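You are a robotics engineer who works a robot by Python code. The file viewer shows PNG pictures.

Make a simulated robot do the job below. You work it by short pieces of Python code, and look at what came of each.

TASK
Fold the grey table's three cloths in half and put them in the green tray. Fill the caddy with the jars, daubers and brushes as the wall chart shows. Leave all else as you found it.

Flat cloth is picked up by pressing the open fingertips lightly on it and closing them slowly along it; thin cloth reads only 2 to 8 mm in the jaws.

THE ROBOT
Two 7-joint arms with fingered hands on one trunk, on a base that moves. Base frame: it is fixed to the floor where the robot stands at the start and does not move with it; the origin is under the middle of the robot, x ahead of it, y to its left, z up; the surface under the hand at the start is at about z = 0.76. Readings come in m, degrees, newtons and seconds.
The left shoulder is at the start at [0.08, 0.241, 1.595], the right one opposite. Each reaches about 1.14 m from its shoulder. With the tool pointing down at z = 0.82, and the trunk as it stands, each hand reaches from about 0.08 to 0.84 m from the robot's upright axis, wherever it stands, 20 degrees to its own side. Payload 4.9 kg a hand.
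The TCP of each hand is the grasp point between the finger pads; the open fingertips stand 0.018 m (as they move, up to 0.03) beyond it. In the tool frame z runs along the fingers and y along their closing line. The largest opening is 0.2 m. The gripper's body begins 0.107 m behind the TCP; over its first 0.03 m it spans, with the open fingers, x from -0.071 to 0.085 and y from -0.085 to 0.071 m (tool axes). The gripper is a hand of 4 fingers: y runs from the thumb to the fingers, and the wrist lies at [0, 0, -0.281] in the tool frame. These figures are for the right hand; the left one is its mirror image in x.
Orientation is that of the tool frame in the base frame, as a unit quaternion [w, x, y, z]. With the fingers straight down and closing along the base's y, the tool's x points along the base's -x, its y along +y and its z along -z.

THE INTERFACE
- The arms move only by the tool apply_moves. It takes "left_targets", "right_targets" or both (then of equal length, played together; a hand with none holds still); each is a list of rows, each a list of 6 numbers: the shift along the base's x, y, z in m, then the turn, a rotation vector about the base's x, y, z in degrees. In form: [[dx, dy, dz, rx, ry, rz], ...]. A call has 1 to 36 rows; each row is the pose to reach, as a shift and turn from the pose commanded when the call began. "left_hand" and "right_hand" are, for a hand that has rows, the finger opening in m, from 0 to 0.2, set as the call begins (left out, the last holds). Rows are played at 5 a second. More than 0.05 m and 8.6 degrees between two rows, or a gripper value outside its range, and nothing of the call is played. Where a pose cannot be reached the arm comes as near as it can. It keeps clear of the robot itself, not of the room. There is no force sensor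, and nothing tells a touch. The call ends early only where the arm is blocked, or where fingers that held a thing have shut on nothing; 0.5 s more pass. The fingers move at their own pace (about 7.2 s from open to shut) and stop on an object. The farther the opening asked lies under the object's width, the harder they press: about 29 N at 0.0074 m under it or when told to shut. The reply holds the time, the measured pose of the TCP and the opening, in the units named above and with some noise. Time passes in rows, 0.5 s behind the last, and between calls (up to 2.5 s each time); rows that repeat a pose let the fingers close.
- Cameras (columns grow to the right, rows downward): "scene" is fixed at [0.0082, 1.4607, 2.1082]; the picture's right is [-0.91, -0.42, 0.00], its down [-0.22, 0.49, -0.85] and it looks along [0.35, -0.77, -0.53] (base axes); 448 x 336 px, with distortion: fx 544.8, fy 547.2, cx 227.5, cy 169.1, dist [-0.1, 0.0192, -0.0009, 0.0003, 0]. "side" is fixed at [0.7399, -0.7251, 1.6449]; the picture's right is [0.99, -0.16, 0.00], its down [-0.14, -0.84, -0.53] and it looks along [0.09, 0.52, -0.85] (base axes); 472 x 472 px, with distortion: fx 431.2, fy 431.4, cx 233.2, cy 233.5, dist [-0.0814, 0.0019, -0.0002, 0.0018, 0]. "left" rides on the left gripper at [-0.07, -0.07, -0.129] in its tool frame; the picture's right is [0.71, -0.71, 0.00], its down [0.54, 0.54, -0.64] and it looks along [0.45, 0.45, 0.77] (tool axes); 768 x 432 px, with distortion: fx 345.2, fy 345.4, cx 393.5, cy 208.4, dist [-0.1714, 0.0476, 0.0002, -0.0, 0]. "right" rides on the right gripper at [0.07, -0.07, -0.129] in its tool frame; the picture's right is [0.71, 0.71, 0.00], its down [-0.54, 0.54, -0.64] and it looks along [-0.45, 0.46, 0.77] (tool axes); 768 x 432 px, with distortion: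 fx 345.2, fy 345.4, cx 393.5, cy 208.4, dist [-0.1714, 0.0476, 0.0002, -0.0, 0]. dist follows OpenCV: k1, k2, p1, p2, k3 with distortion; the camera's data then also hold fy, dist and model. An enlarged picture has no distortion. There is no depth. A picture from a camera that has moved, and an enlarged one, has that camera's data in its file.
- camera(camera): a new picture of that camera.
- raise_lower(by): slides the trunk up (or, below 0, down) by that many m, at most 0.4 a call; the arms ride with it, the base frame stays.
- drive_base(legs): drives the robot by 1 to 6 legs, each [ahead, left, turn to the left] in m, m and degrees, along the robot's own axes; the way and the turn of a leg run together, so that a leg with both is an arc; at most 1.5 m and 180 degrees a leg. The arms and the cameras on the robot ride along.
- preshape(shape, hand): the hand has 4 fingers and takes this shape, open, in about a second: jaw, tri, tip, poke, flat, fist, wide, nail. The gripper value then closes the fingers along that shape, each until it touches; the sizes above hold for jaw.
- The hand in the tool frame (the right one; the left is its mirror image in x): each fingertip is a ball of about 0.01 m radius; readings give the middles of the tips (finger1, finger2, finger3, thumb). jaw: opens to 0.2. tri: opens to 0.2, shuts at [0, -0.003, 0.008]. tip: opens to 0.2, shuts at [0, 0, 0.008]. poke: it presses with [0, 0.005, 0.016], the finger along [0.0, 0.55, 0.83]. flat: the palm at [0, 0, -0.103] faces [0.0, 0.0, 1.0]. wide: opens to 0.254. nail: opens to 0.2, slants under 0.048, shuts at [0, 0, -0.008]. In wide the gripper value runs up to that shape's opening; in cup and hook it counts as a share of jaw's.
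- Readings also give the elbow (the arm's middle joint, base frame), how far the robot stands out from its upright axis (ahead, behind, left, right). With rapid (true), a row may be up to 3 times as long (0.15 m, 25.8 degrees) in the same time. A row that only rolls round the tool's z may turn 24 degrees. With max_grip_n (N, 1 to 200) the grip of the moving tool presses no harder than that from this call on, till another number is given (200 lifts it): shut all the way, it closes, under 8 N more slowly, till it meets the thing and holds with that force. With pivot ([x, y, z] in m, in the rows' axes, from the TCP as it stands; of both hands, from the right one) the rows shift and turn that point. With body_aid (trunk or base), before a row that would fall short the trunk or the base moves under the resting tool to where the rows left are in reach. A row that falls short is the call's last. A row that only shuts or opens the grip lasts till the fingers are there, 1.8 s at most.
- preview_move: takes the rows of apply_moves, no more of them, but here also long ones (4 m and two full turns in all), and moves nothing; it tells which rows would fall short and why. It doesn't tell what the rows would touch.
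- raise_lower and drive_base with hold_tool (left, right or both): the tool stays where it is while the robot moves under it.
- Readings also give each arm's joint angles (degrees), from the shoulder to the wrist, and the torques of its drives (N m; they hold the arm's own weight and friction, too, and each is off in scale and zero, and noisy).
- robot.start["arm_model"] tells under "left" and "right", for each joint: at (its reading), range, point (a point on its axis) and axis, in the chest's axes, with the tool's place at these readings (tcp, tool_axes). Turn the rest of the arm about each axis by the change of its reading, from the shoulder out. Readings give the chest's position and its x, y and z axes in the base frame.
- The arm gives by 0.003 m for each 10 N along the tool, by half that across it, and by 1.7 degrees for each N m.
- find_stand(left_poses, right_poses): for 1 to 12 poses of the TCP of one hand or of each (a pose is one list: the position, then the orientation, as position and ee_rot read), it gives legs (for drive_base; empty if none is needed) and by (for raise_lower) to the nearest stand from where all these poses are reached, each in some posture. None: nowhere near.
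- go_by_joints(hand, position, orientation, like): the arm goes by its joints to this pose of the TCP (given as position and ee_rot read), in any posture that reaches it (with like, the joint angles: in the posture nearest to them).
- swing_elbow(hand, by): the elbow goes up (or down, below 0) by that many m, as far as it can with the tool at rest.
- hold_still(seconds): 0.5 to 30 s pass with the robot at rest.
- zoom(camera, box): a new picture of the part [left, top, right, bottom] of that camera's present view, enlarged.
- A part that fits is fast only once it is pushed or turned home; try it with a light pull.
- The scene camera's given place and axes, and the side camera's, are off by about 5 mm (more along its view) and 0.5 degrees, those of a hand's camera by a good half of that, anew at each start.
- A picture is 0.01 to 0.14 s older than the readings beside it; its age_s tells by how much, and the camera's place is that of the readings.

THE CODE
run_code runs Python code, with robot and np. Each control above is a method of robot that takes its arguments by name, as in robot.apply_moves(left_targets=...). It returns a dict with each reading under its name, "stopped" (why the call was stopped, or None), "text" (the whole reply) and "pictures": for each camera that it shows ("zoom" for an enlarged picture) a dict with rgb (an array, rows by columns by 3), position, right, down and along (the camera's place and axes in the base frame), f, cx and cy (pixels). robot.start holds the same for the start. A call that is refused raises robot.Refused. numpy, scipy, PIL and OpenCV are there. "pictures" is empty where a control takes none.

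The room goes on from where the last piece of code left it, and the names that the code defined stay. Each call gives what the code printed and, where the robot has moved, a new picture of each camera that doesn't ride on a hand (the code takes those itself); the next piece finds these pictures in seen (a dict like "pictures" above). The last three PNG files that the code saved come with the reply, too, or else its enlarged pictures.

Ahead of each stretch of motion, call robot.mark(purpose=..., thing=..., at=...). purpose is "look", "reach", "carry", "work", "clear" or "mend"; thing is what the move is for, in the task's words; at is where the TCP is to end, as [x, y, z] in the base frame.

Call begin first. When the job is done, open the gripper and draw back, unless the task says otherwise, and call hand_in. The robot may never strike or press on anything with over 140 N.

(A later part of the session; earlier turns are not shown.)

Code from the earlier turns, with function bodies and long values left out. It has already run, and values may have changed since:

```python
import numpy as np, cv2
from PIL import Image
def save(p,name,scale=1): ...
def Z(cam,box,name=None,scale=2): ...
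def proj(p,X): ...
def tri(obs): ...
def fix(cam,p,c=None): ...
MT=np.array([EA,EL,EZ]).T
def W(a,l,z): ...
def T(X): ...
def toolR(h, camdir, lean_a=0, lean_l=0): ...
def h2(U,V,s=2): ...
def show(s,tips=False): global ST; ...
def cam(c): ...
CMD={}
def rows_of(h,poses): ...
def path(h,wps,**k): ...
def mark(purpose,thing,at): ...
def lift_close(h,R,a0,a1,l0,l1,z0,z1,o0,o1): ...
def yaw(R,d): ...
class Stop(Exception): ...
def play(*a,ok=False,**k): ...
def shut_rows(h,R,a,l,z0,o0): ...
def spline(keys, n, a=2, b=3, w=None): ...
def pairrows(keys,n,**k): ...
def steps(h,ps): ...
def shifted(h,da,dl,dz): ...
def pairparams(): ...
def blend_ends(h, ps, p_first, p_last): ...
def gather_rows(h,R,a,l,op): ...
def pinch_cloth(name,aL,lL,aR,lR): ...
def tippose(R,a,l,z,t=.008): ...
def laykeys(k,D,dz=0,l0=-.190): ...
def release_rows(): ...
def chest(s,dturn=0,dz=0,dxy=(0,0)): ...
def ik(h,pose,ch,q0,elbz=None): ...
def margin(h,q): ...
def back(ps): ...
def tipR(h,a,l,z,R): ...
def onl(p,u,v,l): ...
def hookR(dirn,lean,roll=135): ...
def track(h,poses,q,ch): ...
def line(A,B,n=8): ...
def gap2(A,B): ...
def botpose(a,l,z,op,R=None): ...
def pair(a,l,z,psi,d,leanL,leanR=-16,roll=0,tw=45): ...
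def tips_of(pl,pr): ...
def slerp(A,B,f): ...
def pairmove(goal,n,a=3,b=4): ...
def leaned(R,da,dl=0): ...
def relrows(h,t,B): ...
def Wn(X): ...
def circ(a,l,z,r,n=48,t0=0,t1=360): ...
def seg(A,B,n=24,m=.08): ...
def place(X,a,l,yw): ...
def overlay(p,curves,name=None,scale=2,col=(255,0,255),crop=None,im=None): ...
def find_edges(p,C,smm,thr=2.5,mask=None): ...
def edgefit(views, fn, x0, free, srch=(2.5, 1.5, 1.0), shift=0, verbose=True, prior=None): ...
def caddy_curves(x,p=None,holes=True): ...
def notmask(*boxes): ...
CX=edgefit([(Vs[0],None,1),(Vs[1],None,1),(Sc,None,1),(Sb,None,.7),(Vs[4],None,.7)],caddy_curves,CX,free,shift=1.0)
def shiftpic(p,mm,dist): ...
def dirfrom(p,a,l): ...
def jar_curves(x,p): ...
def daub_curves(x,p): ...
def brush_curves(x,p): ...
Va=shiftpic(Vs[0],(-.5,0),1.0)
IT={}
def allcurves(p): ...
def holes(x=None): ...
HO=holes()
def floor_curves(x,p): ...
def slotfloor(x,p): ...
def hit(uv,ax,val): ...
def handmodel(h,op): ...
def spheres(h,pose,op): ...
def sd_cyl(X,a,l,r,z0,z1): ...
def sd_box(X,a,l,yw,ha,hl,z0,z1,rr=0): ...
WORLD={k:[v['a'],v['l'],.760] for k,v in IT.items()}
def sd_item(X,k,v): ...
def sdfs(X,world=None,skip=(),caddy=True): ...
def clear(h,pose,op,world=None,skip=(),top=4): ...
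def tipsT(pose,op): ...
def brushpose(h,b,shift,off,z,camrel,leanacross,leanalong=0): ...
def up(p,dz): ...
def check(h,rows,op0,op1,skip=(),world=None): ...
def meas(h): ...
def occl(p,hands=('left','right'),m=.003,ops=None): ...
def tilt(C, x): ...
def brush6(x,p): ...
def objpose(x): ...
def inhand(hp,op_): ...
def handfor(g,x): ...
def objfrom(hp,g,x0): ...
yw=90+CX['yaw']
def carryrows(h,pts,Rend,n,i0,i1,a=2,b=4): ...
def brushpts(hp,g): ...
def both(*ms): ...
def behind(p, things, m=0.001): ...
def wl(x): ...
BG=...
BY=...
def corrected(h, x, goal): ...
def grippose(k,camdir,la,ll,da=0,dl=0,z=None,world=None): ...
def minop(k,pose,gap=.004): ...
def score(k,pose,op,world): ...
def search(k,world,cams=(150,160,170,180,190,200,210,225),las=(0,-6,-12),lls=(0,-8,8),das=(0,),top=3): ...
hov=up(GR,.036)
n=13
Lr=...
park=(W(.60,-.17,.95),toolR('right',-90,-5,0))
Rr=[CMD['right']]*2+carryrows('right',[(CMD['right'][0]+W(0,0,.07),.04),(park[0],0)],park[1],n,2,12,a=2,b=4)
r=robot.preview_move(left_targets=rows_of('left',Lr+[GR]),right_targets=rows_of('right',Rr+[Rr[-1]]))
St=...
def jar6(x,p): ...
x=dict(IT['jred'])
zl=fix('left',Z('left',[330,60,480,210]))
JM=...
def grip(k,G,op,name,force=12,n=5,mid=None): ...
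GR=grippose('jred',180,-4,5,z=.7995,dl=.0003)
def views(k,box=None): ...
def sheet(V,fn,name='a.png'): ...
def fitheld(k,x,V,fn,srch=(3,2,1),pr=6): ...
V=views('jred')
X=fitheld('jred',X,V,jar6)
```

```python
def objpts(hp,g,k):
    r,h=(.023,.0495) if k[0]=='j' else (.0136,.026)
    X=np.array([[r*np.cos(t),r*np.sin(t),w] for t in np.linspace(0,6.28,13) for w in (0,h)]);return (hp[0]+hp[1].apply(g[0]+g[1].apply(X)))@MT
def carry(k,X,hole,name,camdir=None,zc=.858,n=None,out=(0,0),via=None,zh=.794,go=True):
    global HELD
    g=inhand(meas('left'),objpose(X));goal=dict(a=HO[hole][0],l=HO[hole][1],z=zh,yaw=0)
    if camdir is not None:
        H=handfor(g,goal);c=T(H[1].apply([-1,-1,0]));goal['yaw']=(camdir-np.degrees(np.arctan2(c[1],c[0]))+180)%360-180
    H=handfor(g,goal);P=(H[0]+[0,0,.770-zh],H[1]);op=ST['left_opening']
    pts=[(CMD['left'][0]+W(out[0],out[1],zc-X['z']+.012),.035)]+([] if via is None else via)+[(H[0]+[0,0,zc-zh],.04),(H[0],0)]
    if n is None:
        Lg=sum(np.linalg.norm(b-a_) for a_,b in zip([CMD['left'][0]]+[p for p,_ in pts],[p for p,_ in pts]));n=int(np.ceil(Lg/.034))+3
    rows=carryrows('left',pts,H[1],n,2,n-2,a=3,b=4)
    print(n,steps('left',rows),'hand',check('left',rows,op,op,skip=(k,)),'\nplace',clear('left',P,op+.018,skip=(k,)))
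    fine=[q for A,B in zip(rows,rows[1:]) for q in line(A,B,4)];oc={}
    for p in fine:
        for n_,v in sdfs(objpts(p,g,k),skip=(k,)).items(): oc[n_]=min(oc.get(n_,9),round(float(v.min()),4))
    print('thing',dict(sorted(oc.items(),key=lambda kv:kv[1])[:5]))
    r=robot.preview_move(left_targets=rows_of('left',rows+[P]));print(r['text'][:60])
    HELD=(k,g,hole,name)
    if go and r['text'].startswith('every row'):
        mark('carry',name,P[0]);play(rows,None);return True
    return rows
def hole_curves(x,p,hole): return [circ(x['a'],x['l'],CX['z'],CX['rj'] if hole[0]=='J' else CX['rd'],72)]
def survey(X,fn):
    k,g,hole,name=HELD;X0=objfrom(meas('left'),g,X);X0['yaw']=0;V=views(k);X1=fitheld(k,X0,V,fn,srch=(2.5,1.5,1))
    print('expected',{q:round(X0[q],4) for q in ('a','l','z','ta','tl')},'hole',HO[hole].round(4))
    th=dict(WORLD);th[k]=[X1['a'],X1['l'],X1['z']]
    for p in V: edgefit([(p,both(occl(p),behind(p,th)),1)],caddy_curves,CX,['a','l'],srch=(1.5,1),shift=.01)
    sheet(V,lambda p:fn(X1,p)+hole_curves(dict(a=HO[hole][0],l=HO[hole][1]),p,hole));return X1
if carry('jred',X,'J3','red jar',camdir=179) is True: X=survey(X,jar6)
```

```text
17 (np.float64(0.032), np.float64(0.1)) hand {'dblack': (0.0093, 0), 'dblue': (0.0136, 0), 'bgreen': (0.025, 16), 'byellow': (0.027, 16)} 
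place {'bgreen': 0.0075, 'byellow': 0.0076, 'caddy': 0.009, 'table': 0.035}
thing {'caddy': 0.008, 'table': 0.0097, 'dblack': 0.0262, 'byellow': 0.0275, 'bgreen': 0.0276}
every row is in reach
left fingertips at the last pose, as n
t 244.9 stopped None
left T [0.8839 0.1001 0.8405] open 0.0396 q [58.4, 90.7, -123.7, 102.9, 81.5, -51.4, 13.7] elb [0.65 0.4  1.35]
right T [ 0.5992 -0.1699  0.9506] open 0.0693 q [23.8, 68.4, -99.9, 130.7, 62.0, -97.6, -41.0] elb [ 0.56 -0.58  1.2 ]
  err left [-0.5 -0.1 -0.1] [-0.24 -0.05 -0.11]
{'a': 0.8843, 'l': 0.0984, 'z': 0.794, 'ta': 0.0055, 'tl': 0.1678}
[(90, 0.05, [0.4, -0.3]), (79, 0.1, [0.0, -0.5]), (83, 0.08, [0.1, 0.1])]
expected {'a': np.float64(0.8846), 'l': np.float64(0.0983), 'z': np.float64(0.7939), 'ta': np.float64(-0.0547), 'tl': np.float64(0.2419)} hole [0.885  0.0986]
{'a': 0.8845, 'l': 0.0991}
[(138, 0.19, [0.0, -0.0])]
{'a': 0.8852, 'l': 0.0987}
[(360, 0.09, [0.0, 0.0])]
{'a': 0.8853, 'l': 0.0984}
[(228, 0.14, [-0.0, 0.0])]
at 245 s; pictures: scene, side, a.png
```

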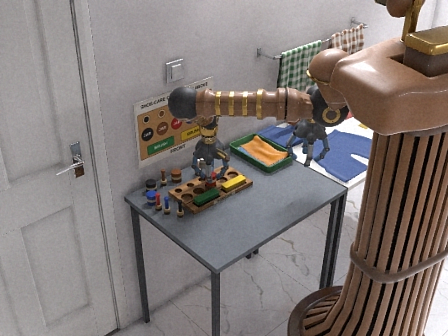

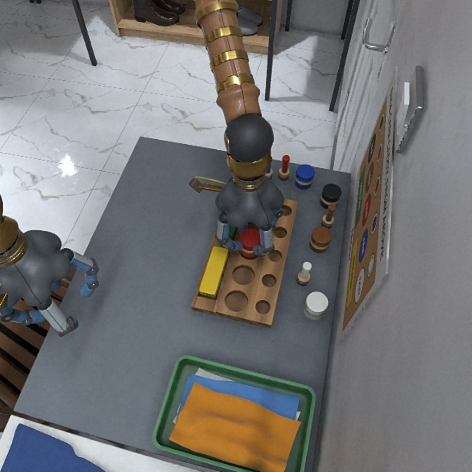

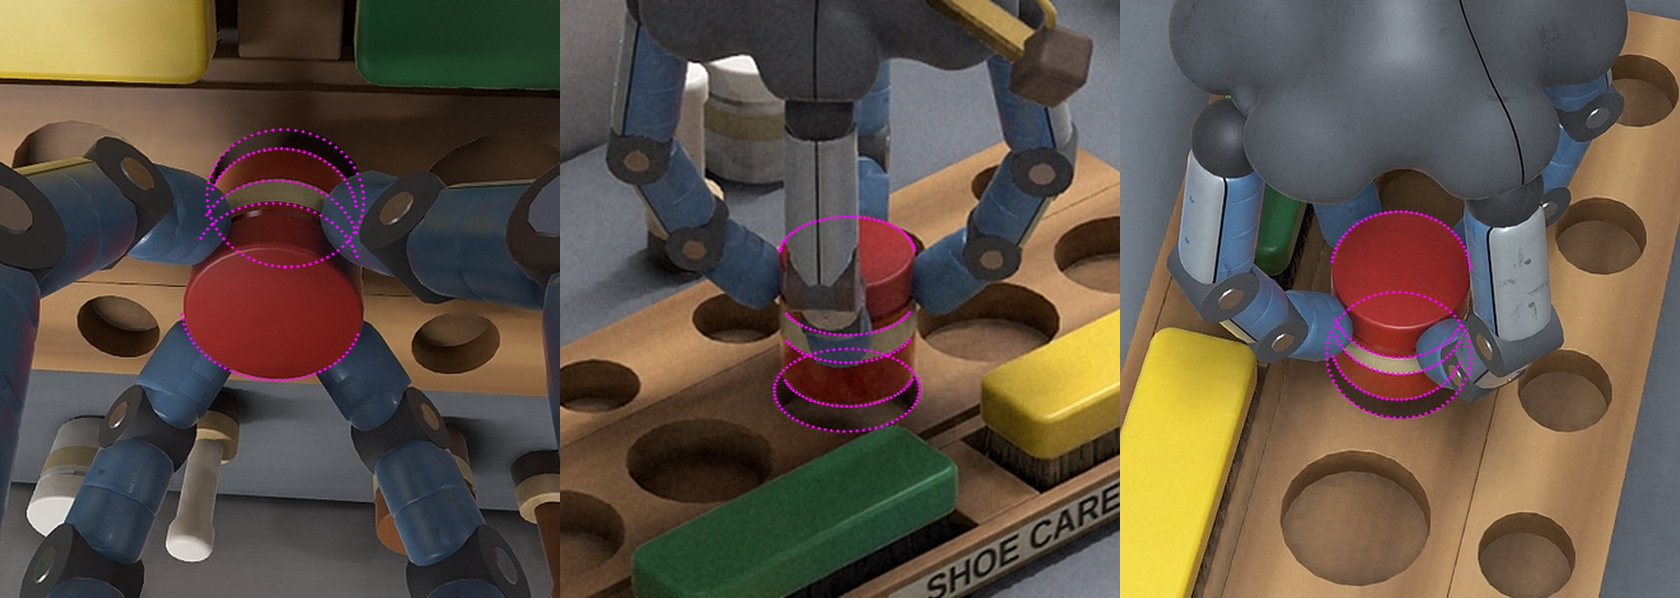

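```python
def seat(X,fn,zf=.7703):
    k,g,hole,name=HELD
    P=corrected('left',X,dict(a=HO[hole][0],l=HO[hole][1],z=zf,yaw=0,ta=X['ta']*.3,tl=X['tl']*.3))
    rows=path('left',[(*up(P,X['z']-zf-.004),.002),P],n=5,a=2,b=3);g2=inhand(meas('left'),objpose(X))
    mark('carry',name,P[0]);play(rows,None)
    X0=objfrom(meas('left'),g2,X);X0['yaw']=0;V=views(k);fn2=lambda x,p:[C for i,C in enumerate(fn(x,p)) if i!=1]
    X1=fitheld(k,X0,V,fn2,srch=(2.5,1.5,1),pr=2);sheet(V,lambda p:fn2(X1,p))
    ok=abs(X1['z']-.770)<.0025 and np.hypot(X1['a']-HO[hole][0],X1['l']-HO[hole][1])<.003 and np.hypot(X1['ta'],X1['tl'])<4
    print('seated',ok)
    if ok: WORLD[k]=[*HO[hole],.770]
    return ok,X1
def goto(k2,G,op,name,hover=0,zc=None,via=None,wait=2,n=None,appr=(0,0),go=True):
    k=HELD[0];zc=.878 if zc is None else zc;E=up(G,hover)
    pts=[(np.array([*CMD['left'][0][:2],zc+.008]),.035)]+([] if via is None else via)+[(np.array([*(G[0]+W(*appr,0))[:2],zc+.008]),.035),(E[0],0)]
    if n is None:
        Lg=sum(np.linalg.norm(b-a_) for a_,b in zip([CMD['left'][0]]+[p for p,_ in pts],[p for p,_ in pts]));n=int(np.ceil(Lg/.036))+3
    rows=[CMD['left']]*wait+carryrows('left',pts,G[1],n,2,n-3,a=3,b=4)
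    fine=[q for A,B in zip(rows[wait-1:],rows[wait:]) for q in line(A,B,3)];c={}
    for i,p in enumerate(fine):
        for n_,v in clear('left',p,op,top=6).items():
            if v<c.get(n_,(9,))[0]: c[n_]=(v,round(i/3,1))
    print(n,steps('left',rows),dict(sorted(c.items(),key=lambda kv:kv[1])[:5]))
    r=robot.preview_move(left_targets=rows_of('left',rows+[G]));print(r['text'][:60])
    if go and r['text'].startswith('every row') and min(v[0] for v in c.values())>.002:
        mark('reach',name,G[0]);play(rows,None,lh=op);return True
    return rows
def close(k,name,fn,X,force=12,srch=(3,2,1)):
    play([CMD['left']]*2,None,lh=0,max_grip_n=force,tips=True)
    V=views(k);X=fitheld(k,X,V,fn,srch=srch);sheet(V,lambda p:fn(X,p),'b.png');return X
def guess(k,M): x=dict(M);x.update(a=WORLD[k][0],l=WORLD[k][1],z=.7605,ta=0,tl=0,yaw=0);return x
ok,X=seat(X,jar6)
if ok:
    GB=grippose('jblue',172,-6,3,z=.7995)
    if goto('jblue',GB,.058,'blue jar') is True: X=close('jblue','blue jar',jar6,guess('jblue',JM))
```

```text
t 246.3 stopped None
left T [0.8848 0.1006 0.8166] open 0.04 q [57.9, 88.3, -124.7, 100.8, 79.8, -50.7, 13.4] elb [0.65 0.39 1.33]
right T [ 0.5993 -0.1698  0.9508] open 0.0693 q [23.8, 68.4, -99.9, 130.7, 62.0, -97.6, -41.0] elb [ 0.56 -0.58  1.2 ]
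  err left [-0.3  0.2 -0.3] [-0.36 -0.05 -0.11]
{'a': 0.8855, 'l': 0.0991, 'z': 0.7702, 'ta': -0.2529, 'tl': -0.0702}
[(64, 0.06, [0.2, -0.4]), (40, 0.06, [-0.0, -0.4]), (55, 0.11, [0.0, 0.1])]
seated True
15 (np.float64(0.033), np.float64(1.0)) {'jred': (0.0048, 0.0), 'jblue': (0.0058, 13.0), 'bgreen': (0.0088, 0.0), 'byellow': (0.0092, 0.0), 'caddy': (0.0111, 0.0)}
every row is in reach
left fingertips at the last pose, as n
t 250.8 stopped None
left T [0.9742 0.3403 0.8065] open 0.0565 q [67.6, 84.9, -122.2, 75.6, 94.0, -50.7, -32.0] elb [0.6  0.44 1.31]
right T [ 0.5994 -0.1698  0.9506] open 0.0693 q [23.9, 68.4, -100.0, 130.8, 62.0, -97.5, -41.0] elb [ 0.56 -0.58  1.2 ]
  err left [-0.3 -0.2 -0.9] [-0.19  0.06  0.03]
t 252.2 stopped None
left T [0.9741 0.3404 0.8066] open 0.0401 q [67.6, 85.0, -122.2, 75.7, 93.9, -50.7, -31.9] elb [0.6  0.44 1.31]
   tips [[-0.0289, -0.0006, 0.0082], [0.0001, 0.0291, 0.0087], [0.0298, 0.0001, 0.0081], [0.0, -0.0301, 0.0075]] 
   tq [-0.17, 35.18, 12.19, -1.05, 0.01, 0.44, -0.1] tipz [0.797  0.8011 0.8    0.7959]
right T [ 0.5994 -0.1698  0.9508] open 0.0693 q [23.9, 68.4, -100.0, 130.8, 62.0, -97.5, -41.0] elb [ 0.56 -0.58  1.2 ]
   tips [[0.0439, 0.0014, 0.0082], [-0.0002, 0.0437, 0.0077], [-0.0435, -0.0012, 0.0081], [-0.0006, -0.0439, 0.0074]] 
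   tq [0.41, 33.4, 11.41, 7.26, -0.17, -0.2, 0.25] tipz [0.94   0.9402 0.9453 0.9465]
  err left [-0.3 -0.1 -0.8] [-0.19  0.06  0.14]
{'a': 0.9759, 'l': 0.3388, 'z': 0.7601, 'ta': -0.1866, 'tl': 0.7402}
[(41, 0.1, [0.5, -0.0]), (59, 0.07, [0.1, -0.9]), (94, 0.05, [-0.0, 0.0])]
at 252 s; pictures: scene, side, a.png, b.png
```

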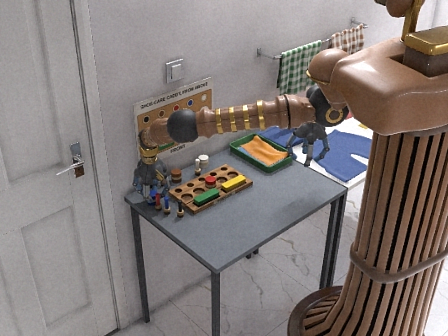

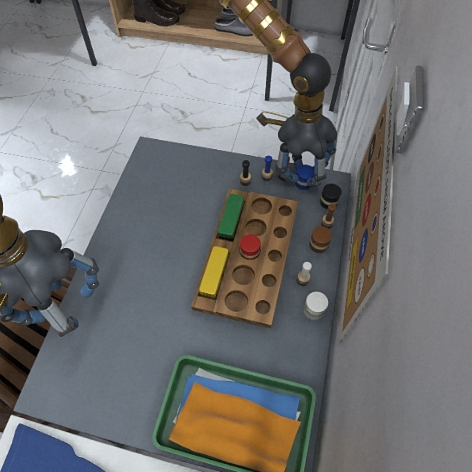

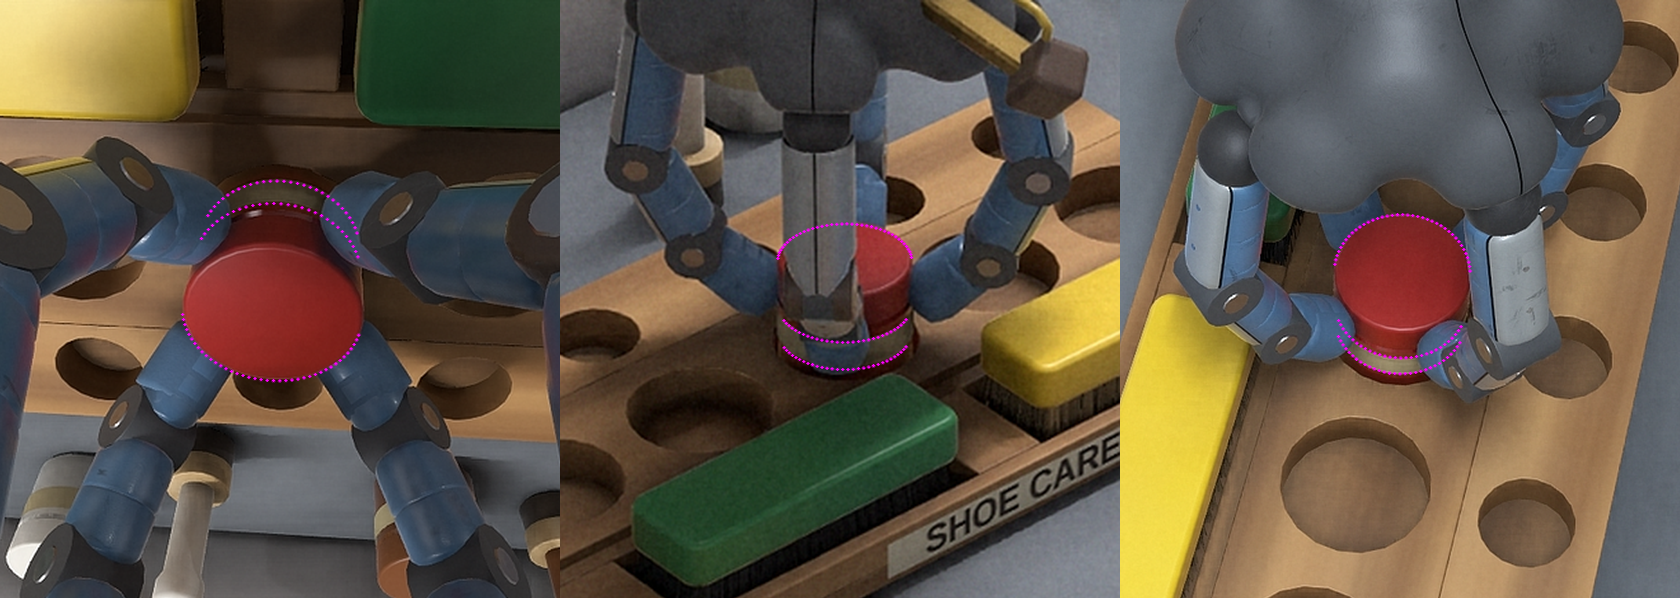

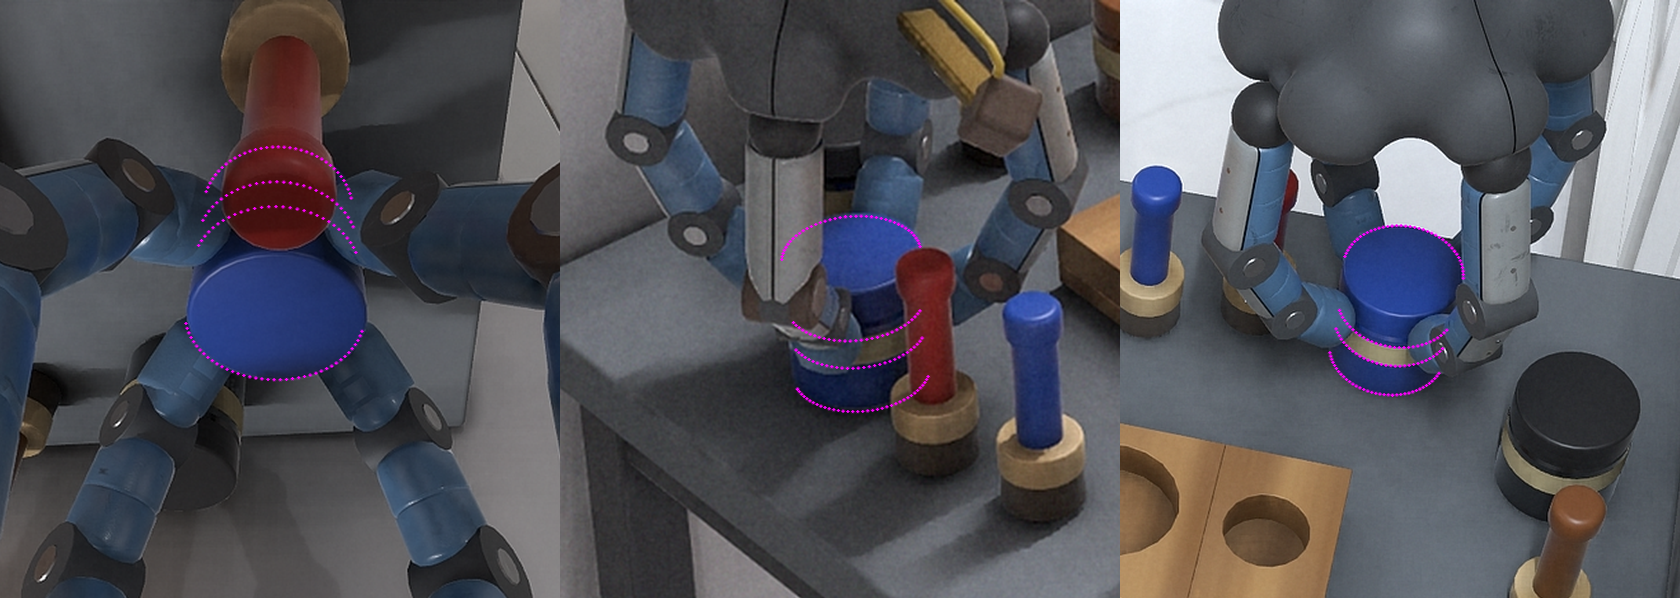

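```python
Lw=fix('left',cam('left'));save(Lw,'c.png',1.5)
if carry('jblue',X,'J4','blue jar',camdir=179) is True: X=survey(X,jar6)
zw1=fix('scene',Z('scene',[125,70,225,175]));zw2=fix('side',Z('side',[320,150,420,350]))
Image.fromarray(np.hstack([np.array(Image.fromarray(zw1['rgb']).resize((896,666),Image.LANCZOS)),np.array(Image.fromarray(zw2['rgb']).resize((666,666),Image.LANCZOS))])).save('b.png')
```

```text
18 (np.float64(0.032), np.float64(0.6)) hand {'dred': (0.0151, 0), 'jred': (0.0165, 17), 'jblack': (0.0189, 0), 'byellow': (0.0244, 17)} 
place {'byellow': 0.005, 'caddy': 0.0089, 'jred': 0.0104, 'table': 0.0349}
thing {'caddy': 0.008, 'table': 0.01, 'jred': 0.0177, 'dred': 0.0187, 'byellow': 0.0232}
every row is in reach
left fingertips at the last pose, as n
t 256.4 stopped None
left T [0.8821 0.0358 0.8403] open 0.04 q [50.9, 91.0, -124.1, 105.0, 75.0, -52.9, 26.7] elb [0.69 0.35 1.35]
right T [ 0.5994 -0.1697  0.9508] open 0.0693 q [23.7, 68.5, -99.7, 130.8, 62.2, -97.7, -40.9] elb [ 0.57 -0.58  1.2 ]
  err left [-0.2  0.3 -0.2] [-0.35  0.23  0.06]
{'a': 0.8834, 'l': 0.0351, 'z': 0.7941, 'ta': -0.559, 'tl': 0.5166}
[(91, 0.06, [0.2, -0.1]), (80, 0.16, [0.1, -0.4]), (59, 0.05, [0.0, 0.0])]
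expected {'a': np.float64(0.8836), 'l': np.float64(0.0347), 'z': np.float64(0.7938), 'ta': np.float64(0.2306), 'tl': np.float64(0.3518)} hole [0.8841 0.0347]
{'a': 0.885, 'l': 0.0985}
[(107, 0.14, [-0.0, -0.0])]
{'a': 0.8852, 'l': 0.0987}
[(278, 0.09, [-0.0, 0.0])]
{'a': 0.8853, 'l': 0.0986}
[(219, 0.16, [-0.0, 0.0])]
at 256 s; pictures: scene, side, c.png, a.png, b.png
```

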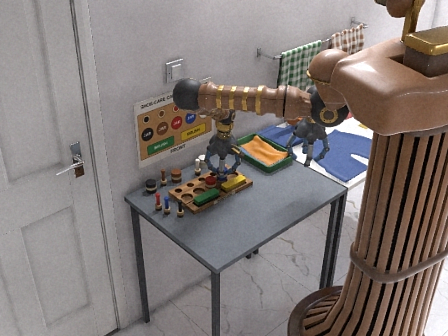

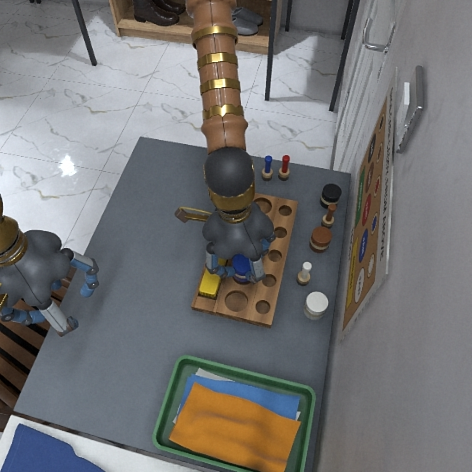

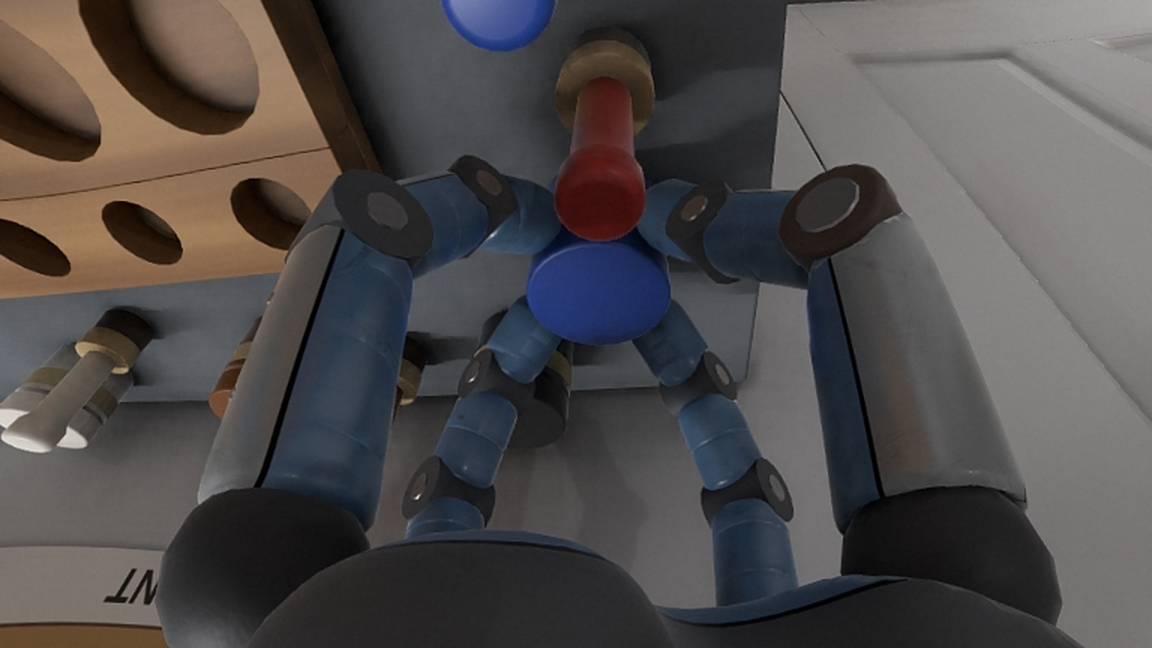

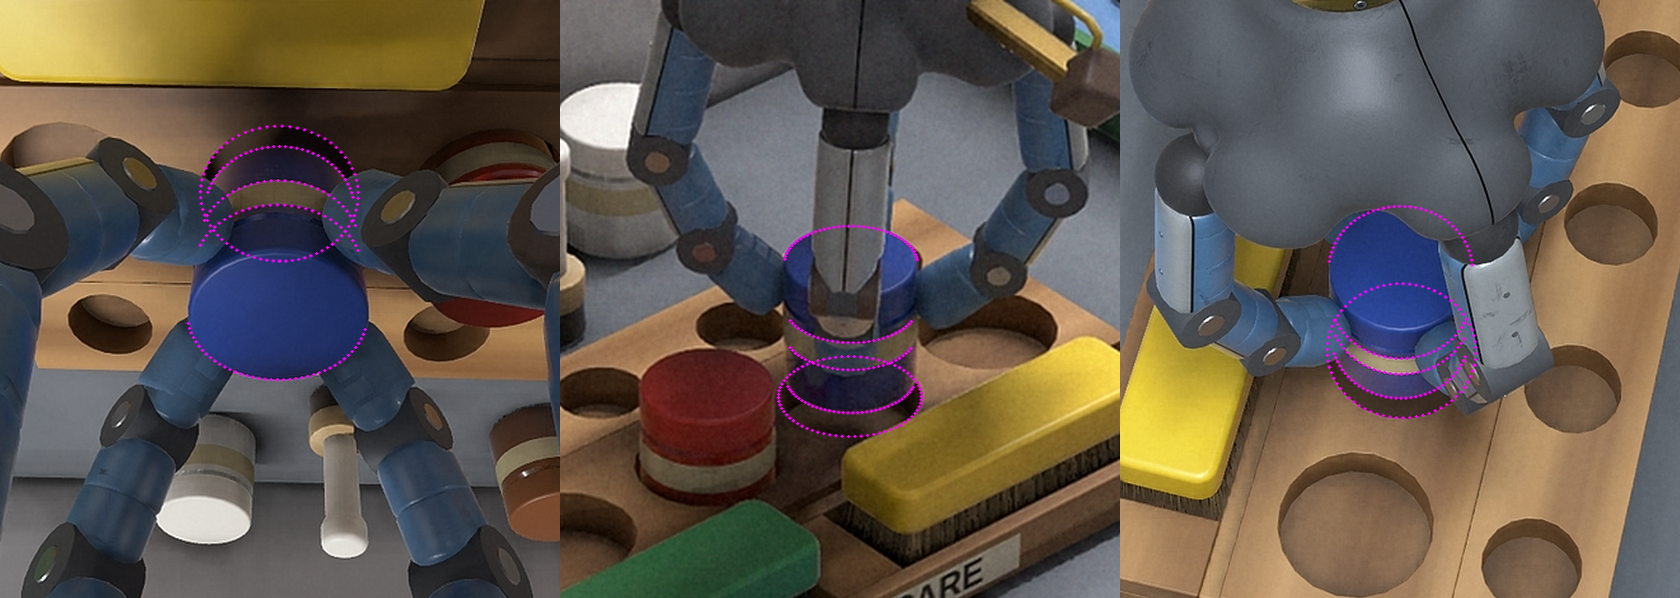

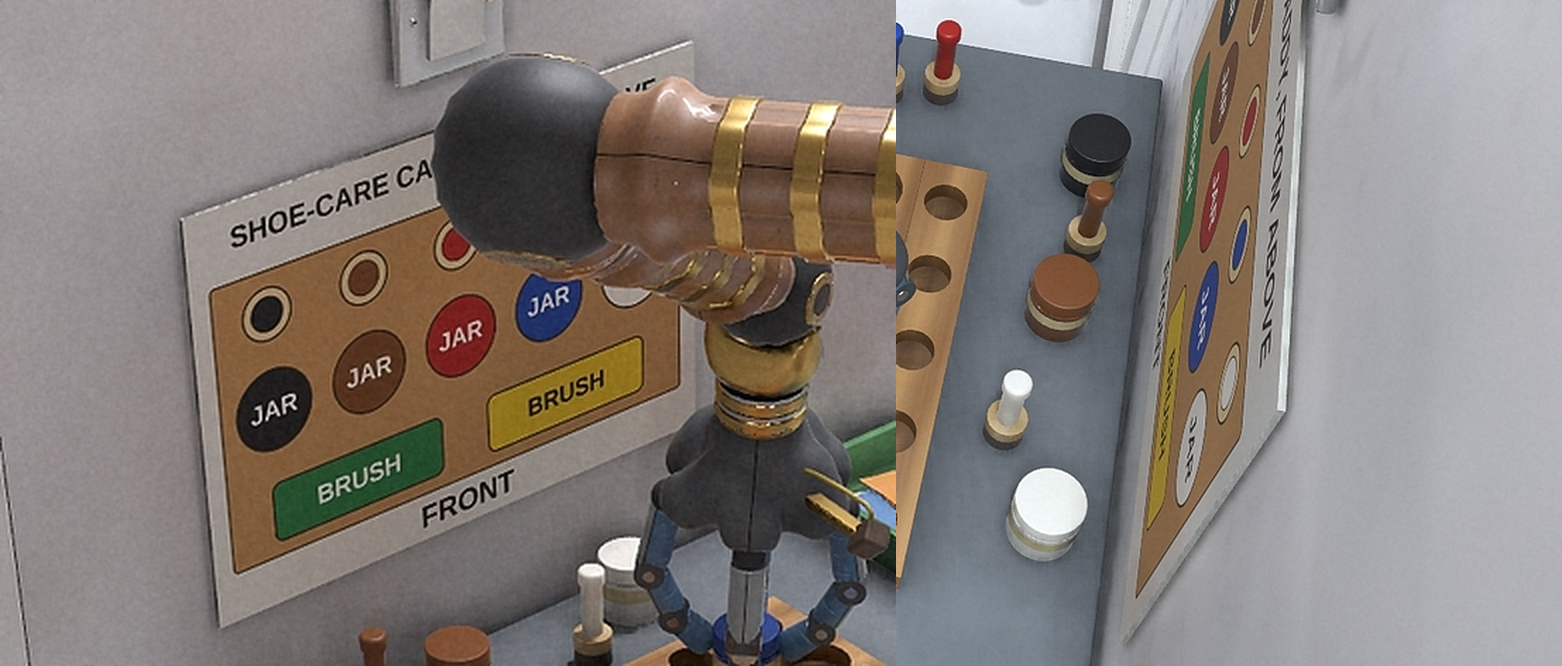

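```python
k_=666/472
for a_,b_ in (((679,387),(242,592)),((692,41),(383,411)),((235,573),(288,66)),((461,335),(319,199)),((275,409),(334,12))):
    P_,e=tri([(zw1,*h2(*a_)),(zw2,*h2(*b_,k_))]);print(T(P_).round(4),e)
w2=dict(WORLD);w2['jblue']=[*HO['J4'],.77]
for k in ('jblack','jbrown','jwhite'):
    for la,da in ((-12,-.005),(-14,-.008),(-16,-.008),(-16,-.012),(-16,-.016),(-20,-.008),(-20,-.012),(-24,-.006)):
        best=None
        for cd in (177,180,183):
            p=grippose(k,cd,la,0,da,z=.797);op=minop(k,p,.003);s_,c=score(k,p,op,w2)
            if best is None or s_>best[0]: best=(s_,cd,round(op,3),c,tipsT(p,op)[:,2].round(3))
        print(k,la,da,best[1:])
```

```text
[ 1.0926 -0.085   0.8958] [0.0017, 0.0017]
[ 1.0946 -0.1031  1.1584] [0.0001, 0.0001]
[1.0898 0.3006 0.8951] [0.0034, 0.0034]
[1.0938 0.1067 1.005 ] [0.0003, 0.0003]
[1.0963 0.2552 0.9995] [0.0031, 0.0031]
jblack -12 -0.005 (177, np.float64(0.06), {'wall': -0.0026, 'dbrown': 0.013, 'caddy': 0.02}, array([0.803, 0.803, 0.791, 0.791]))
jblack -14 -0.008 (177, np.float64(0.066), {'wall': 0.0016, 'dbrown': 0.01, 'caddy': 0.0148}, array([0.805, 0.804, 0.789, 0.79 ]))
jblack -16 -0.008 (177, np.float64(0.066), {'wall': 0.0041, 'dbrown': 0.0091, 'caddy': 0.0132}, array([0.806, 0.805, 0.788, 0.789]))
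jblack -16 -0.012 (177, np.float64(0.07), {'dbrown': 0.0062, 'wall': 0.0073, 'caddy': 0.0098}, array([0.806, 0.805, 0.788, 0.789]))
jblack -16 -0.016 (180, np.float64(0.074), {'dbrown': 0.0066, 'caddy': 0.0087, 'wall': 0.0091}, array([0.806, 0.806, 0.788, 0.788]))
jblack -20 -0.008 (177, np.float64(0.066), {'dbrown': 0.0074, 'wall': 0.008, 'caddy': 0.0102}, array([0.808, 0.807, 0.786, 0.787]))
jblack -20 -0.012 (180, np.float64(0.07), {'dbrown': 0.0078, 'caddy': 0.0084, 'wall': 0.0088}, array([0.808, 0.808, 0.786, 0.786]))
jblack -24 -0.006 (180, np.float64(0.064), {'wall': 0.0073, 'dbrown': 0.0103, 'caddy': 0.012}, array([0.809, 0.809, 0.785, 0.785]))
jbrown -12 -0.005 (180, np.float64(0.06), {'wall': 0.0047, 'dbrown': 0.0052, 'caddy': 0.0174}, array([0.803, 0.803, 0.791, 0.791]))
jbrown -14 -0.008 (177, np.float64(0.066), {'dbrown': 0.0055, 'wall': 0.0063, 'caddy': 0.0112}, array([0.805, 0.804, 0.789, 0.79 ]))
jbrown -16 -0.008 (177, np.float64(0.066), {'dbrown': 0.0047, 'wall': 0.0088, 'caddy': 0.0095}, array([0.806, 0.805, 0.788, 0.789]))
jbrown -16 -0.012 (177, np.float64(0.07), {'dbrown': 0.002, 'caddy': 0.0072, 'wall': 0.0119}, array([0.806, 0.805, 0.788, 0.789]))
jbrown -16 -0.016 (177, np.float64(0.074), {'dbrown': -0.0007, 'caddy': 0.0045, 'wall': 0.0152}, array([0.807, 0.806, 0.787, 0.788]))
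jbrown -20 -0.008 (177, np.float64(0.066), {'dbrown': 0.003, 'caddy': 0.0061, 'wall': 0.0126}, array([0.808, 0.807, 0.786, 0.787]))
jbrown -20 -0.012 (177, np.float64(0.072), {'dbrown': 0.0003, 'caddy': 0.0032, 'wall': 0.0147}, array([0.809, 0.808, 0.785, 0.786]))
jbrown -24 -0.006 (177, np.float64(0.064), {'dbrown': 0.0027, 'caddy': 0.0048, 'wall': 0.014}, array([0.81 , 0.808, 0.784, 0.786]))
jwhite -12 -0.005 (180, np.float64(0.06), {'wall': -0.0065, 'dwhite': 0.0072, 'table': 0.0211}, array([0.803, 0.803, 0.791, 0.791]))
jwhite -14 -0.008 (180, np.float64(0.064), {'wall': -0.0019, 'dwhite': 0.0084, 'table': 0.0198}, array([0.804, 0.804, 0.79 , 0.79 ]))
jwhite -16 -0.008 (180, np.float64(0.064), {'wall': 0.0006, 'dwhite': 0.0087, 'table': 0.0188}, array([0.805, 0.805, 0.789, 0.789]))
jwhite -16 -0.012 (180, np.float64(0.07), {'wall': 0.0033, 'dwhite': 0.0095, 'caddy': 0.0161}, array([0.806, 0.806, 0.788, 0.788]))
jwhite -16 -0.016 (180, np.float64(0.074), {'wall': 0.0065, 'dwhite': 0.0099, 'caddy': 0.0124}, array([0.806, 0.806, 0.788, 0.788]))
jwhite -20 -0.008 (180, np.float64(0.066), {'wall': 0.0035, 'dwhite': 0.0091, 'table': 0.0166}, array([0.807, 0.807, 0.787, 0.787]))
jwhite -20 -0.012 (180, np.float64(0.07), {'wall': 0.0062, 'dwhite': 0.0092, 'caddy': 0.0134}, array([0.808, 0.808, 0.786, 0.786]))
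jwhite -24 -0.006 (180, np.float64(0.064), {'wall': 0.0047, 'dwhite': 0.0086, 'table': 0.0149}, array([0.809, 0.809, 0.785, 0.785]))
at 256 s; pictures: none, as the robot has not moved
```

```python
ok,X=seat(X,jar6)
if ok:
    GB=grippose('jbrown',179,-13,-1,-.006,0,z=.798);print(clear('left',GB,.062))
    if goto('jbrown',GB,.062,'brown jar',appr=(-.008,0)) is True: X=close('jbrown','brown jar',jar6,guess('jbrown',JM),srch=(4,3,2,1))
```

```text
t 257.8 stopped None
left T [0.8831 0.0345 0.8163] open 0.0401 q [49.9, 88.7, -125.2, 102.7, 73.5, -52.9, 26.7] elb [0.69 0.34 1.34]
right T [ 0.5993 -0.1699  0.9508] open 0.0693 q [23.7, 68.5, -99.7, 130.8, 62.2, -97.7, -40.9] elb [ 0.57 -0.58  1.2 ]
  err left [-0.2 -0.4 -0.4] [-0.01  0.03  0.1 ]
{'a': 0.8845, 'l': 0.0344, 'z': 0.7701, 'ta': -0.4056, 'tl': -0.1086}
[(64, 0.08, [0.3, -0.1]), (46, 0.1, [0.0, -0.3]), (33, 0.03, [-0.0, 0.1])]
seated True
{'jbrown': 0.0034, 'dbrown': 0.0055, 'wall': 0.0057, 'caddy': 0.0153}
13 (np.float64(0.033), np.float64(1.4)) {'jbrown': (0.0031, 11.7), 'dbrown': (0.0049, 11.3), 'wall': (0.0057, 12.7), 'byellow': (0.006, 0.0), 'jblue': (0.0078, 0.0)}
every row is in reach
left fingertips at the last pose, as n
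t 262.1 stopped None
left T [1.0299 0.1631 0.8056] open 0.0623 q [51.8, 86.1, -124.7, 80.4, 78.7, -46.7, 4.3] elb [0.68 0.35 1.32]
right T [ 0.5991 -0.1698  0.9505] open 0.0693 q [23.8, 68.3, -100.1, 130.7, 61.8, -97.5, -41.0] elb [ 0.56 -0.58  1.2 ]
  err left [-0.8 -0.2 -0.2] [ 0.02  0.03 -0.12]
t 264.1 stopped None
left T [1.0305 0.163  0.8049] open 0.0407 q [51.8, 86.1, -124.7, 80.3, 78.7, -46.7, 4.3] elb [0.68 0.35 1.32]
   tips [[-0.0246, -0.0002, 0.0074], [-0.0009, 0.0316, 0.0068], [0.0362, 0.0003, 0.0071], [-0.0002, -0.0256, 0.0081]] 
   tq [-0.02, 34.99, 12.37, -1.34, -0.32, 0.47, -0.13] tipz [0.7934 0.8026 0.8043 0.7933]
right T [ 0.5993 -0.1698  0.9508] open 0.0693 q [23.8, 68.4, -100.1, 130.7, 61.8, -97.5, -40.9] elb [ 0.56 -0.58  1.2 ]
   tips [[0.0439, 0.0014, 0.0082], [-0.0002, 0.0437, 0.0077], [-0.0435, -0.0012, 0.0081], [-0.0006, -0.0439, 0.0074]] 
   tq [0.15, 33.35, 11.63, 6.94, -0.25, -0.09, 0.18] tipz [0.94   0.9402 0.9453 0.9465]
  err left [-0.2 -0.2 -0.9] [ 0.02  0.03 -0.12]
{'a': 1.0399, 'l': 0.1634, 'z': 0.761, 'ta': -1.2194, 'tl': 0.7894}
[(70, 0.06, [0.2, -0.1]), (64, 0.13, [-0.0, -0.6]), (62, 0.08, [-0.0, 0.3])]
at 264 s; pictures: scene, side, a.png, b.png
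```

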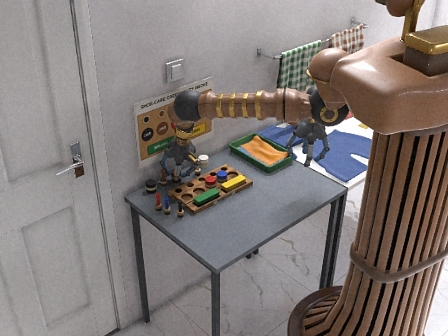

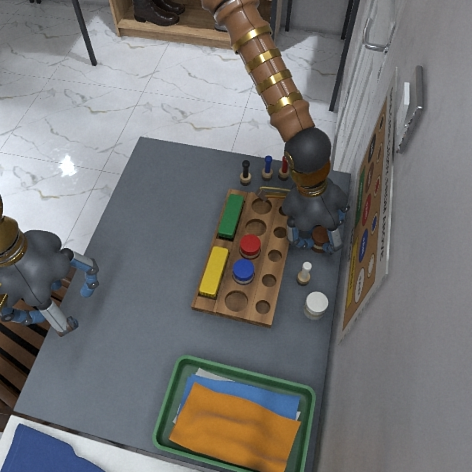

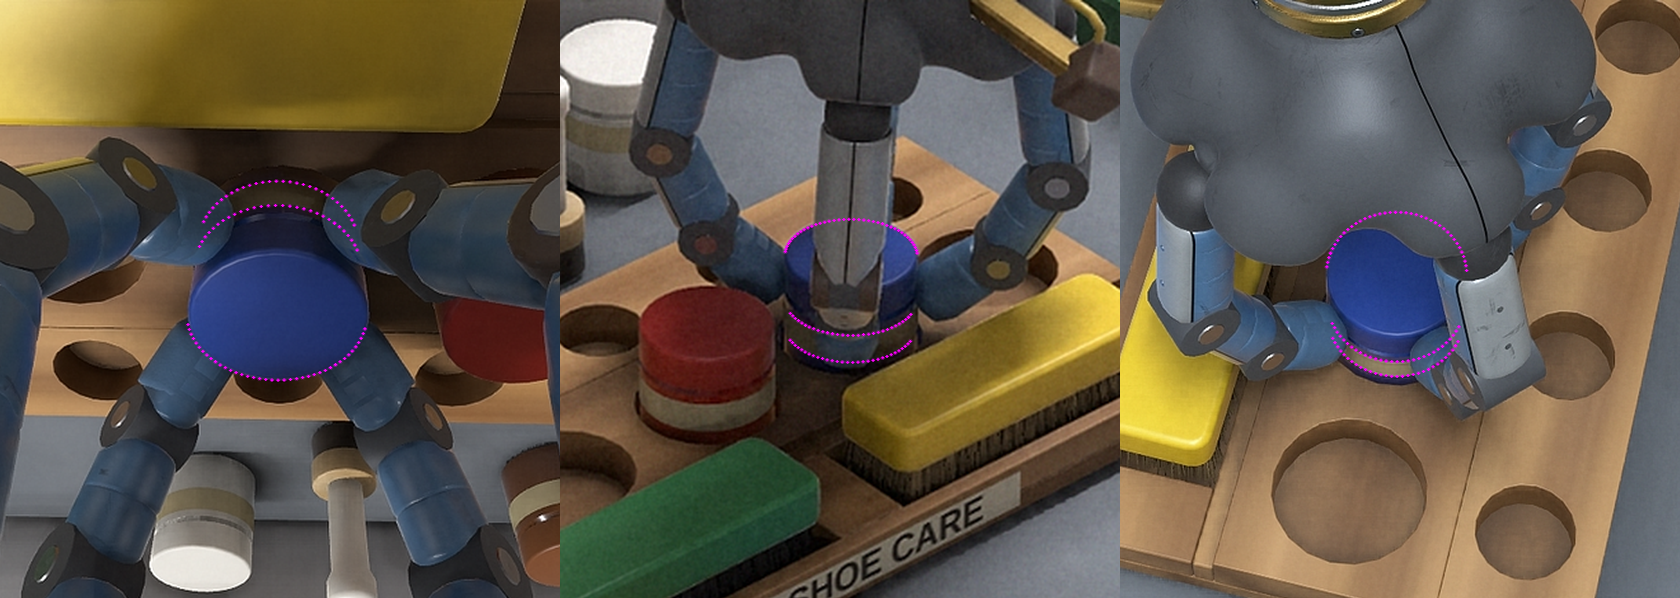

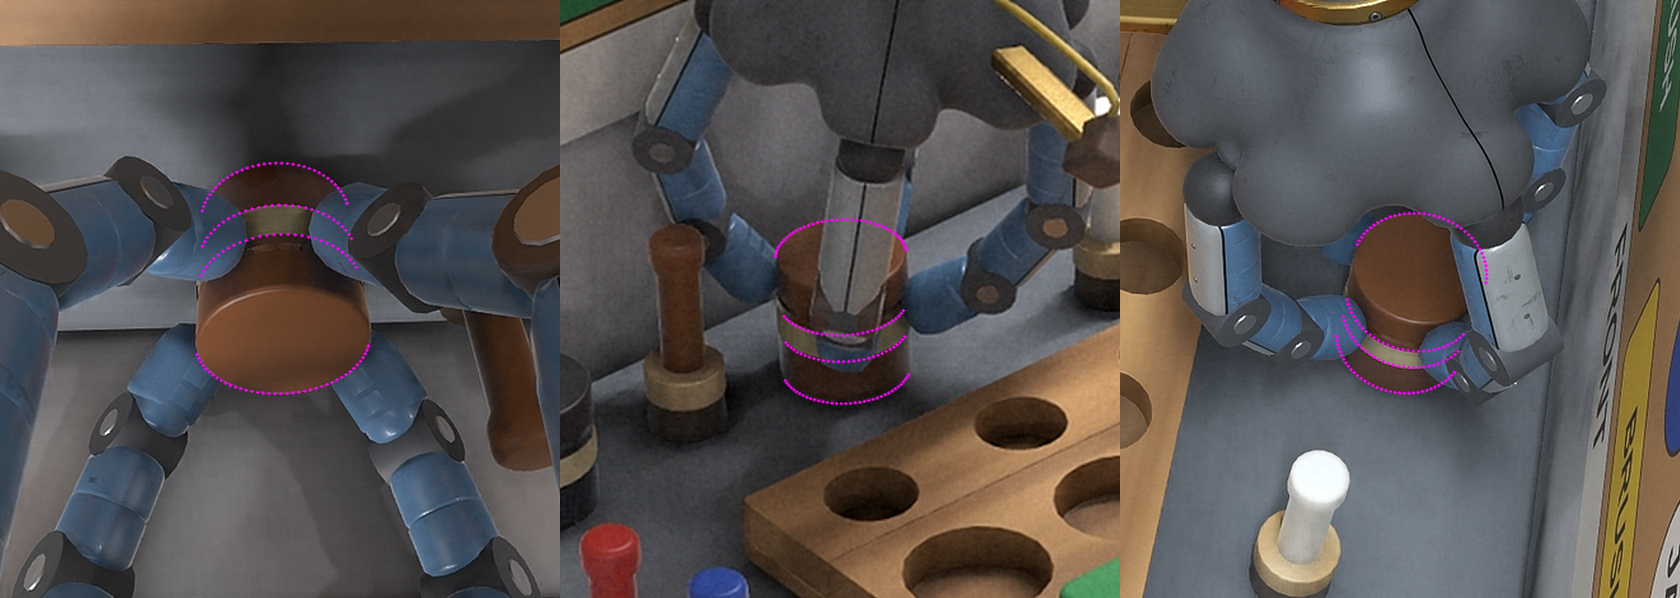

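```python
def placeopts(k,X,hole,ops,cams=(60,75,90,105,120,150,180,210,240,255,270,285,300)):
    g=inhand(meas('left'),objpose(X))
    for cd in cams:
        goal=dict(a=HO[hole][0],l=HO[hole][1],z=.7703,yaw=0);H=handfor(g,goal);c=T(H[1].apply([-1,-1,0]));goal['yaw']=(cd-np.degrees(np.arctan2(c[1],c[0]))+180)%360-180
        H=handfor(g,goal);print(cd,[clear('left',H,op,skip=(k,),top=2) for op in ops])
placeopts('jbrown',X,'J2',(.061,.068))
w2=dict(WORLD);w2['jbrown']=[*HO['J2'],.77]
for la,da in ((-15,-.010),(-14,-.012),(-13,-.014)):
  for cd in (177,179):
    p=grippose('jblack',cd,la,0,da,z=.798);op=minop('jblack',p,.003);print(la,da,cd,op,score('jblack',p,op,w2))
```

```text
60 [{'jred': -0.0006, 'bgreen': 0.0017}, {'jred': -0.0023, 'bgreen': -0.0008}]
75 [{'caddy': 0.0038, 'bgreen': 0.0038}, {'bgreen': 0.0014, 'caddy': 0.0032}]
90 [{'bgreen': -0.0008, 'caddy': 0.0038}, {'bgreen': -0.0027, 'caddy': 0.0032}]
105 [{'bgreen': -0.008, 'caddy': 0.0038}, {'bgreen': -0.01, 'caddy': 0.0037}]
120 [{'bgreen': -0.0114, 'jred': -0.0028}, {'bgreen': -0.014, 'jred': -0.0046}]
150 [{'bgreen': -0.0131, 'jred': -0.0083}, {'bgreen': -0.014, 'jred': -0.0113}]
180 [{'bgreen': -0.0045, 'caddy': 0.0038}, {'bgreen': -0.0068, 'caddy': 0.0032}]
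210 [{'jred': -0.014, 'bgreen': -0.0098}, {'jred': -0.013, 'bgreen': -0.0117}]
240 [{'jred': -0.0183, 'bgreen': -0.0072}, {'jred': -0.0195, 'bgreen': -0.01}]
255 [{'jred': -0.0067, 'bgreen': -0.0012}, {'jred': -0.0051, 'bgreen': -0.0041}]
270 [{'jred': 0.0025, 'caddy': 0.0038}, {'caddy': 0.0032, 'jred': 0.0034}]
285 [{'jred': -0.0096, 'caddy': 0.0038}, {'jred': -0.0097, 'caddy': 0.0032}]
300 [{'jred': -0.0177, 'caddy': 0.0038}, {'jred': -0.0182, 'bgreen': 0.0018}]
-15 -0.01 177 0.06800000000000005 (0.0044, {'wall': 0.0044, 'dbrown': 0.0081, 'caddy': 0.013})
-15 -0.01 179 0.06800000000000005 (0.004, {'wall': 0.004, 'dbrown': 0.0102, 'caddy': 0.0142})
-14 -0.012 177 0.07000000000000005 (0.0047, {'wall': 0.0047, 'dbrown': 0.007, 'caddy': 0.0124})
-14 -0.012 179 0.07000000000000005 (0.0043, {'wall': 0.0043, 'dbrown': 0.0092, 'caddy': 0.0134})
-13 -0.014 177 0.07200000000000005 (0.005, {'wall': 0.005, 'dbrown': 0.0059, 'caddy': 0.012})
-13 -0.014 179 0.07200000000000005 (0.0047, {'wall': 0.0047, 'dbrown': 0.0081, 'caddy': 0.013})
at 264 s; pictures: none, as the robot has not moved
```

```python
r=carry('jbrown',X,'J2','brown jar',camdir=77,zc=.846,out=(-.02,0),n=19,go=False)
```

```text
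19 (np.float64(0.016), np.float64(8.1)) hand {'dbrown': (0.0065, 1), 'wall': (0.01, 5), 'jred': (0.0204, 18), 'caddy': (0.0225, 0)} 
place {'caddy': 0.0036, 'bgreen': 0.0049, 'jred': 0.0104, 'table': 0.0296}
thing {'table': 0.0059, 'caddy': 0.008, 'jred': 0.0179, 'bgreen': 0.0234, 'dbrown': 0.0262}
every row is in reach
left fingertips at the last pose, as n
at 264 s; pictures: scene, side
```

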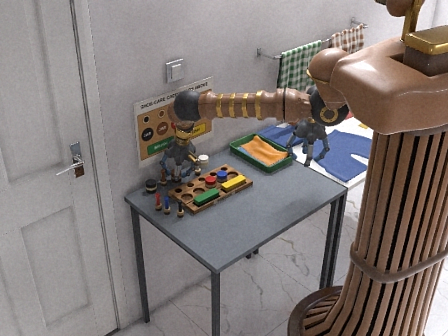

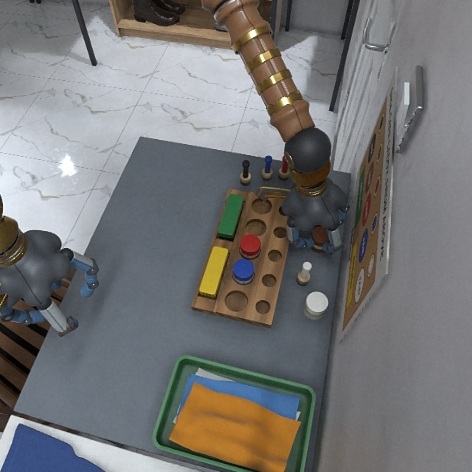

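```python
r=carry('jbrown',X,'J2','brown jar',camdir=77,zc=.846,out=(-.026,-.010),n=19,go=False)
c=check('left',r[:9],.053,.053,skip=('jbrown',));print(c)
if min(v[0] for v in c.values())>.004:
    mark('carry','brown jar',r[-1][0]-[0,0,.024]);play(r,None);X=survey(X,jar6)
```

```text
19 (np.float64(0.016), np.float64(8.1)) hand {'dbrown': (0.0073, 0), 'wall': (0.0109, 0), 'jred': (0.0204, 18), 'caddy': (0.0223, 0)} 
place {'caddy': 0.0036, 'bgreen': 0.0049, 'jred': 0.0104, 'table': 0.0296}
thing {'table': 0.0058, 'caddy': 0.008, 'jred': 0.0178, 'bgreen': 0.0234, 'dbrown': 0.0267}
every row is in reach
left fingertips at the last pose, as n
{'dbrown': (0.0054, 1), 'wall': (0.0083, 0), 'caddy': (0.0192, 0), 'table': (0.0242, 0)}
t 268.3 stopped None
left T [0.8869 0.1714 0.8373] open 0.0405 q [67.3, 87.6, -121.1, 96.2, 94.5, -52.0, -109.7] elb [0.6  0.44 1.33]
right T [ 0.5994 -0.1698  0.9508] open 0.0693 q [23.9, 68.4, -99.9, 130.7, 62.0, -97.6, -41.0] elb [ 0.56 -0.58  1.2 ]
  err left [ 0.2  0.4 -0.8] [0.16 0.04 0.08]
{'a': 0.8879, 'l': 0.1615, 'z': 0.7932, 'ta': -0.4107, 'tl': -0.2868}
[(68, 0.06, [-0.3, -0.1]), (84, 0.12, [0.0, -0.6]), (95, 0.06, [0.1, 0.0])]
expected {'a': np.float64(0.8862), 'l': np.float64(0.1631), 'z': np.float64(0.7932), 'ta': np.float64(0.0448), 'tl': np.float64(-0.1637)} hole [0.886  0.1625]
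{'a': 0.8844, 'l': 0.0996}
[(160, 0.3, [-0.0, -0.0])]
{'a': 0.885, 'l': 0.099}
[(296, 0.13, [0.0, 0.0])]
{'a': 0.8852, 'l': 0.0985}
[(213, 0.13, [-0.0, -0.0])]
at 268 s; pictures: scene, side, a.png
```

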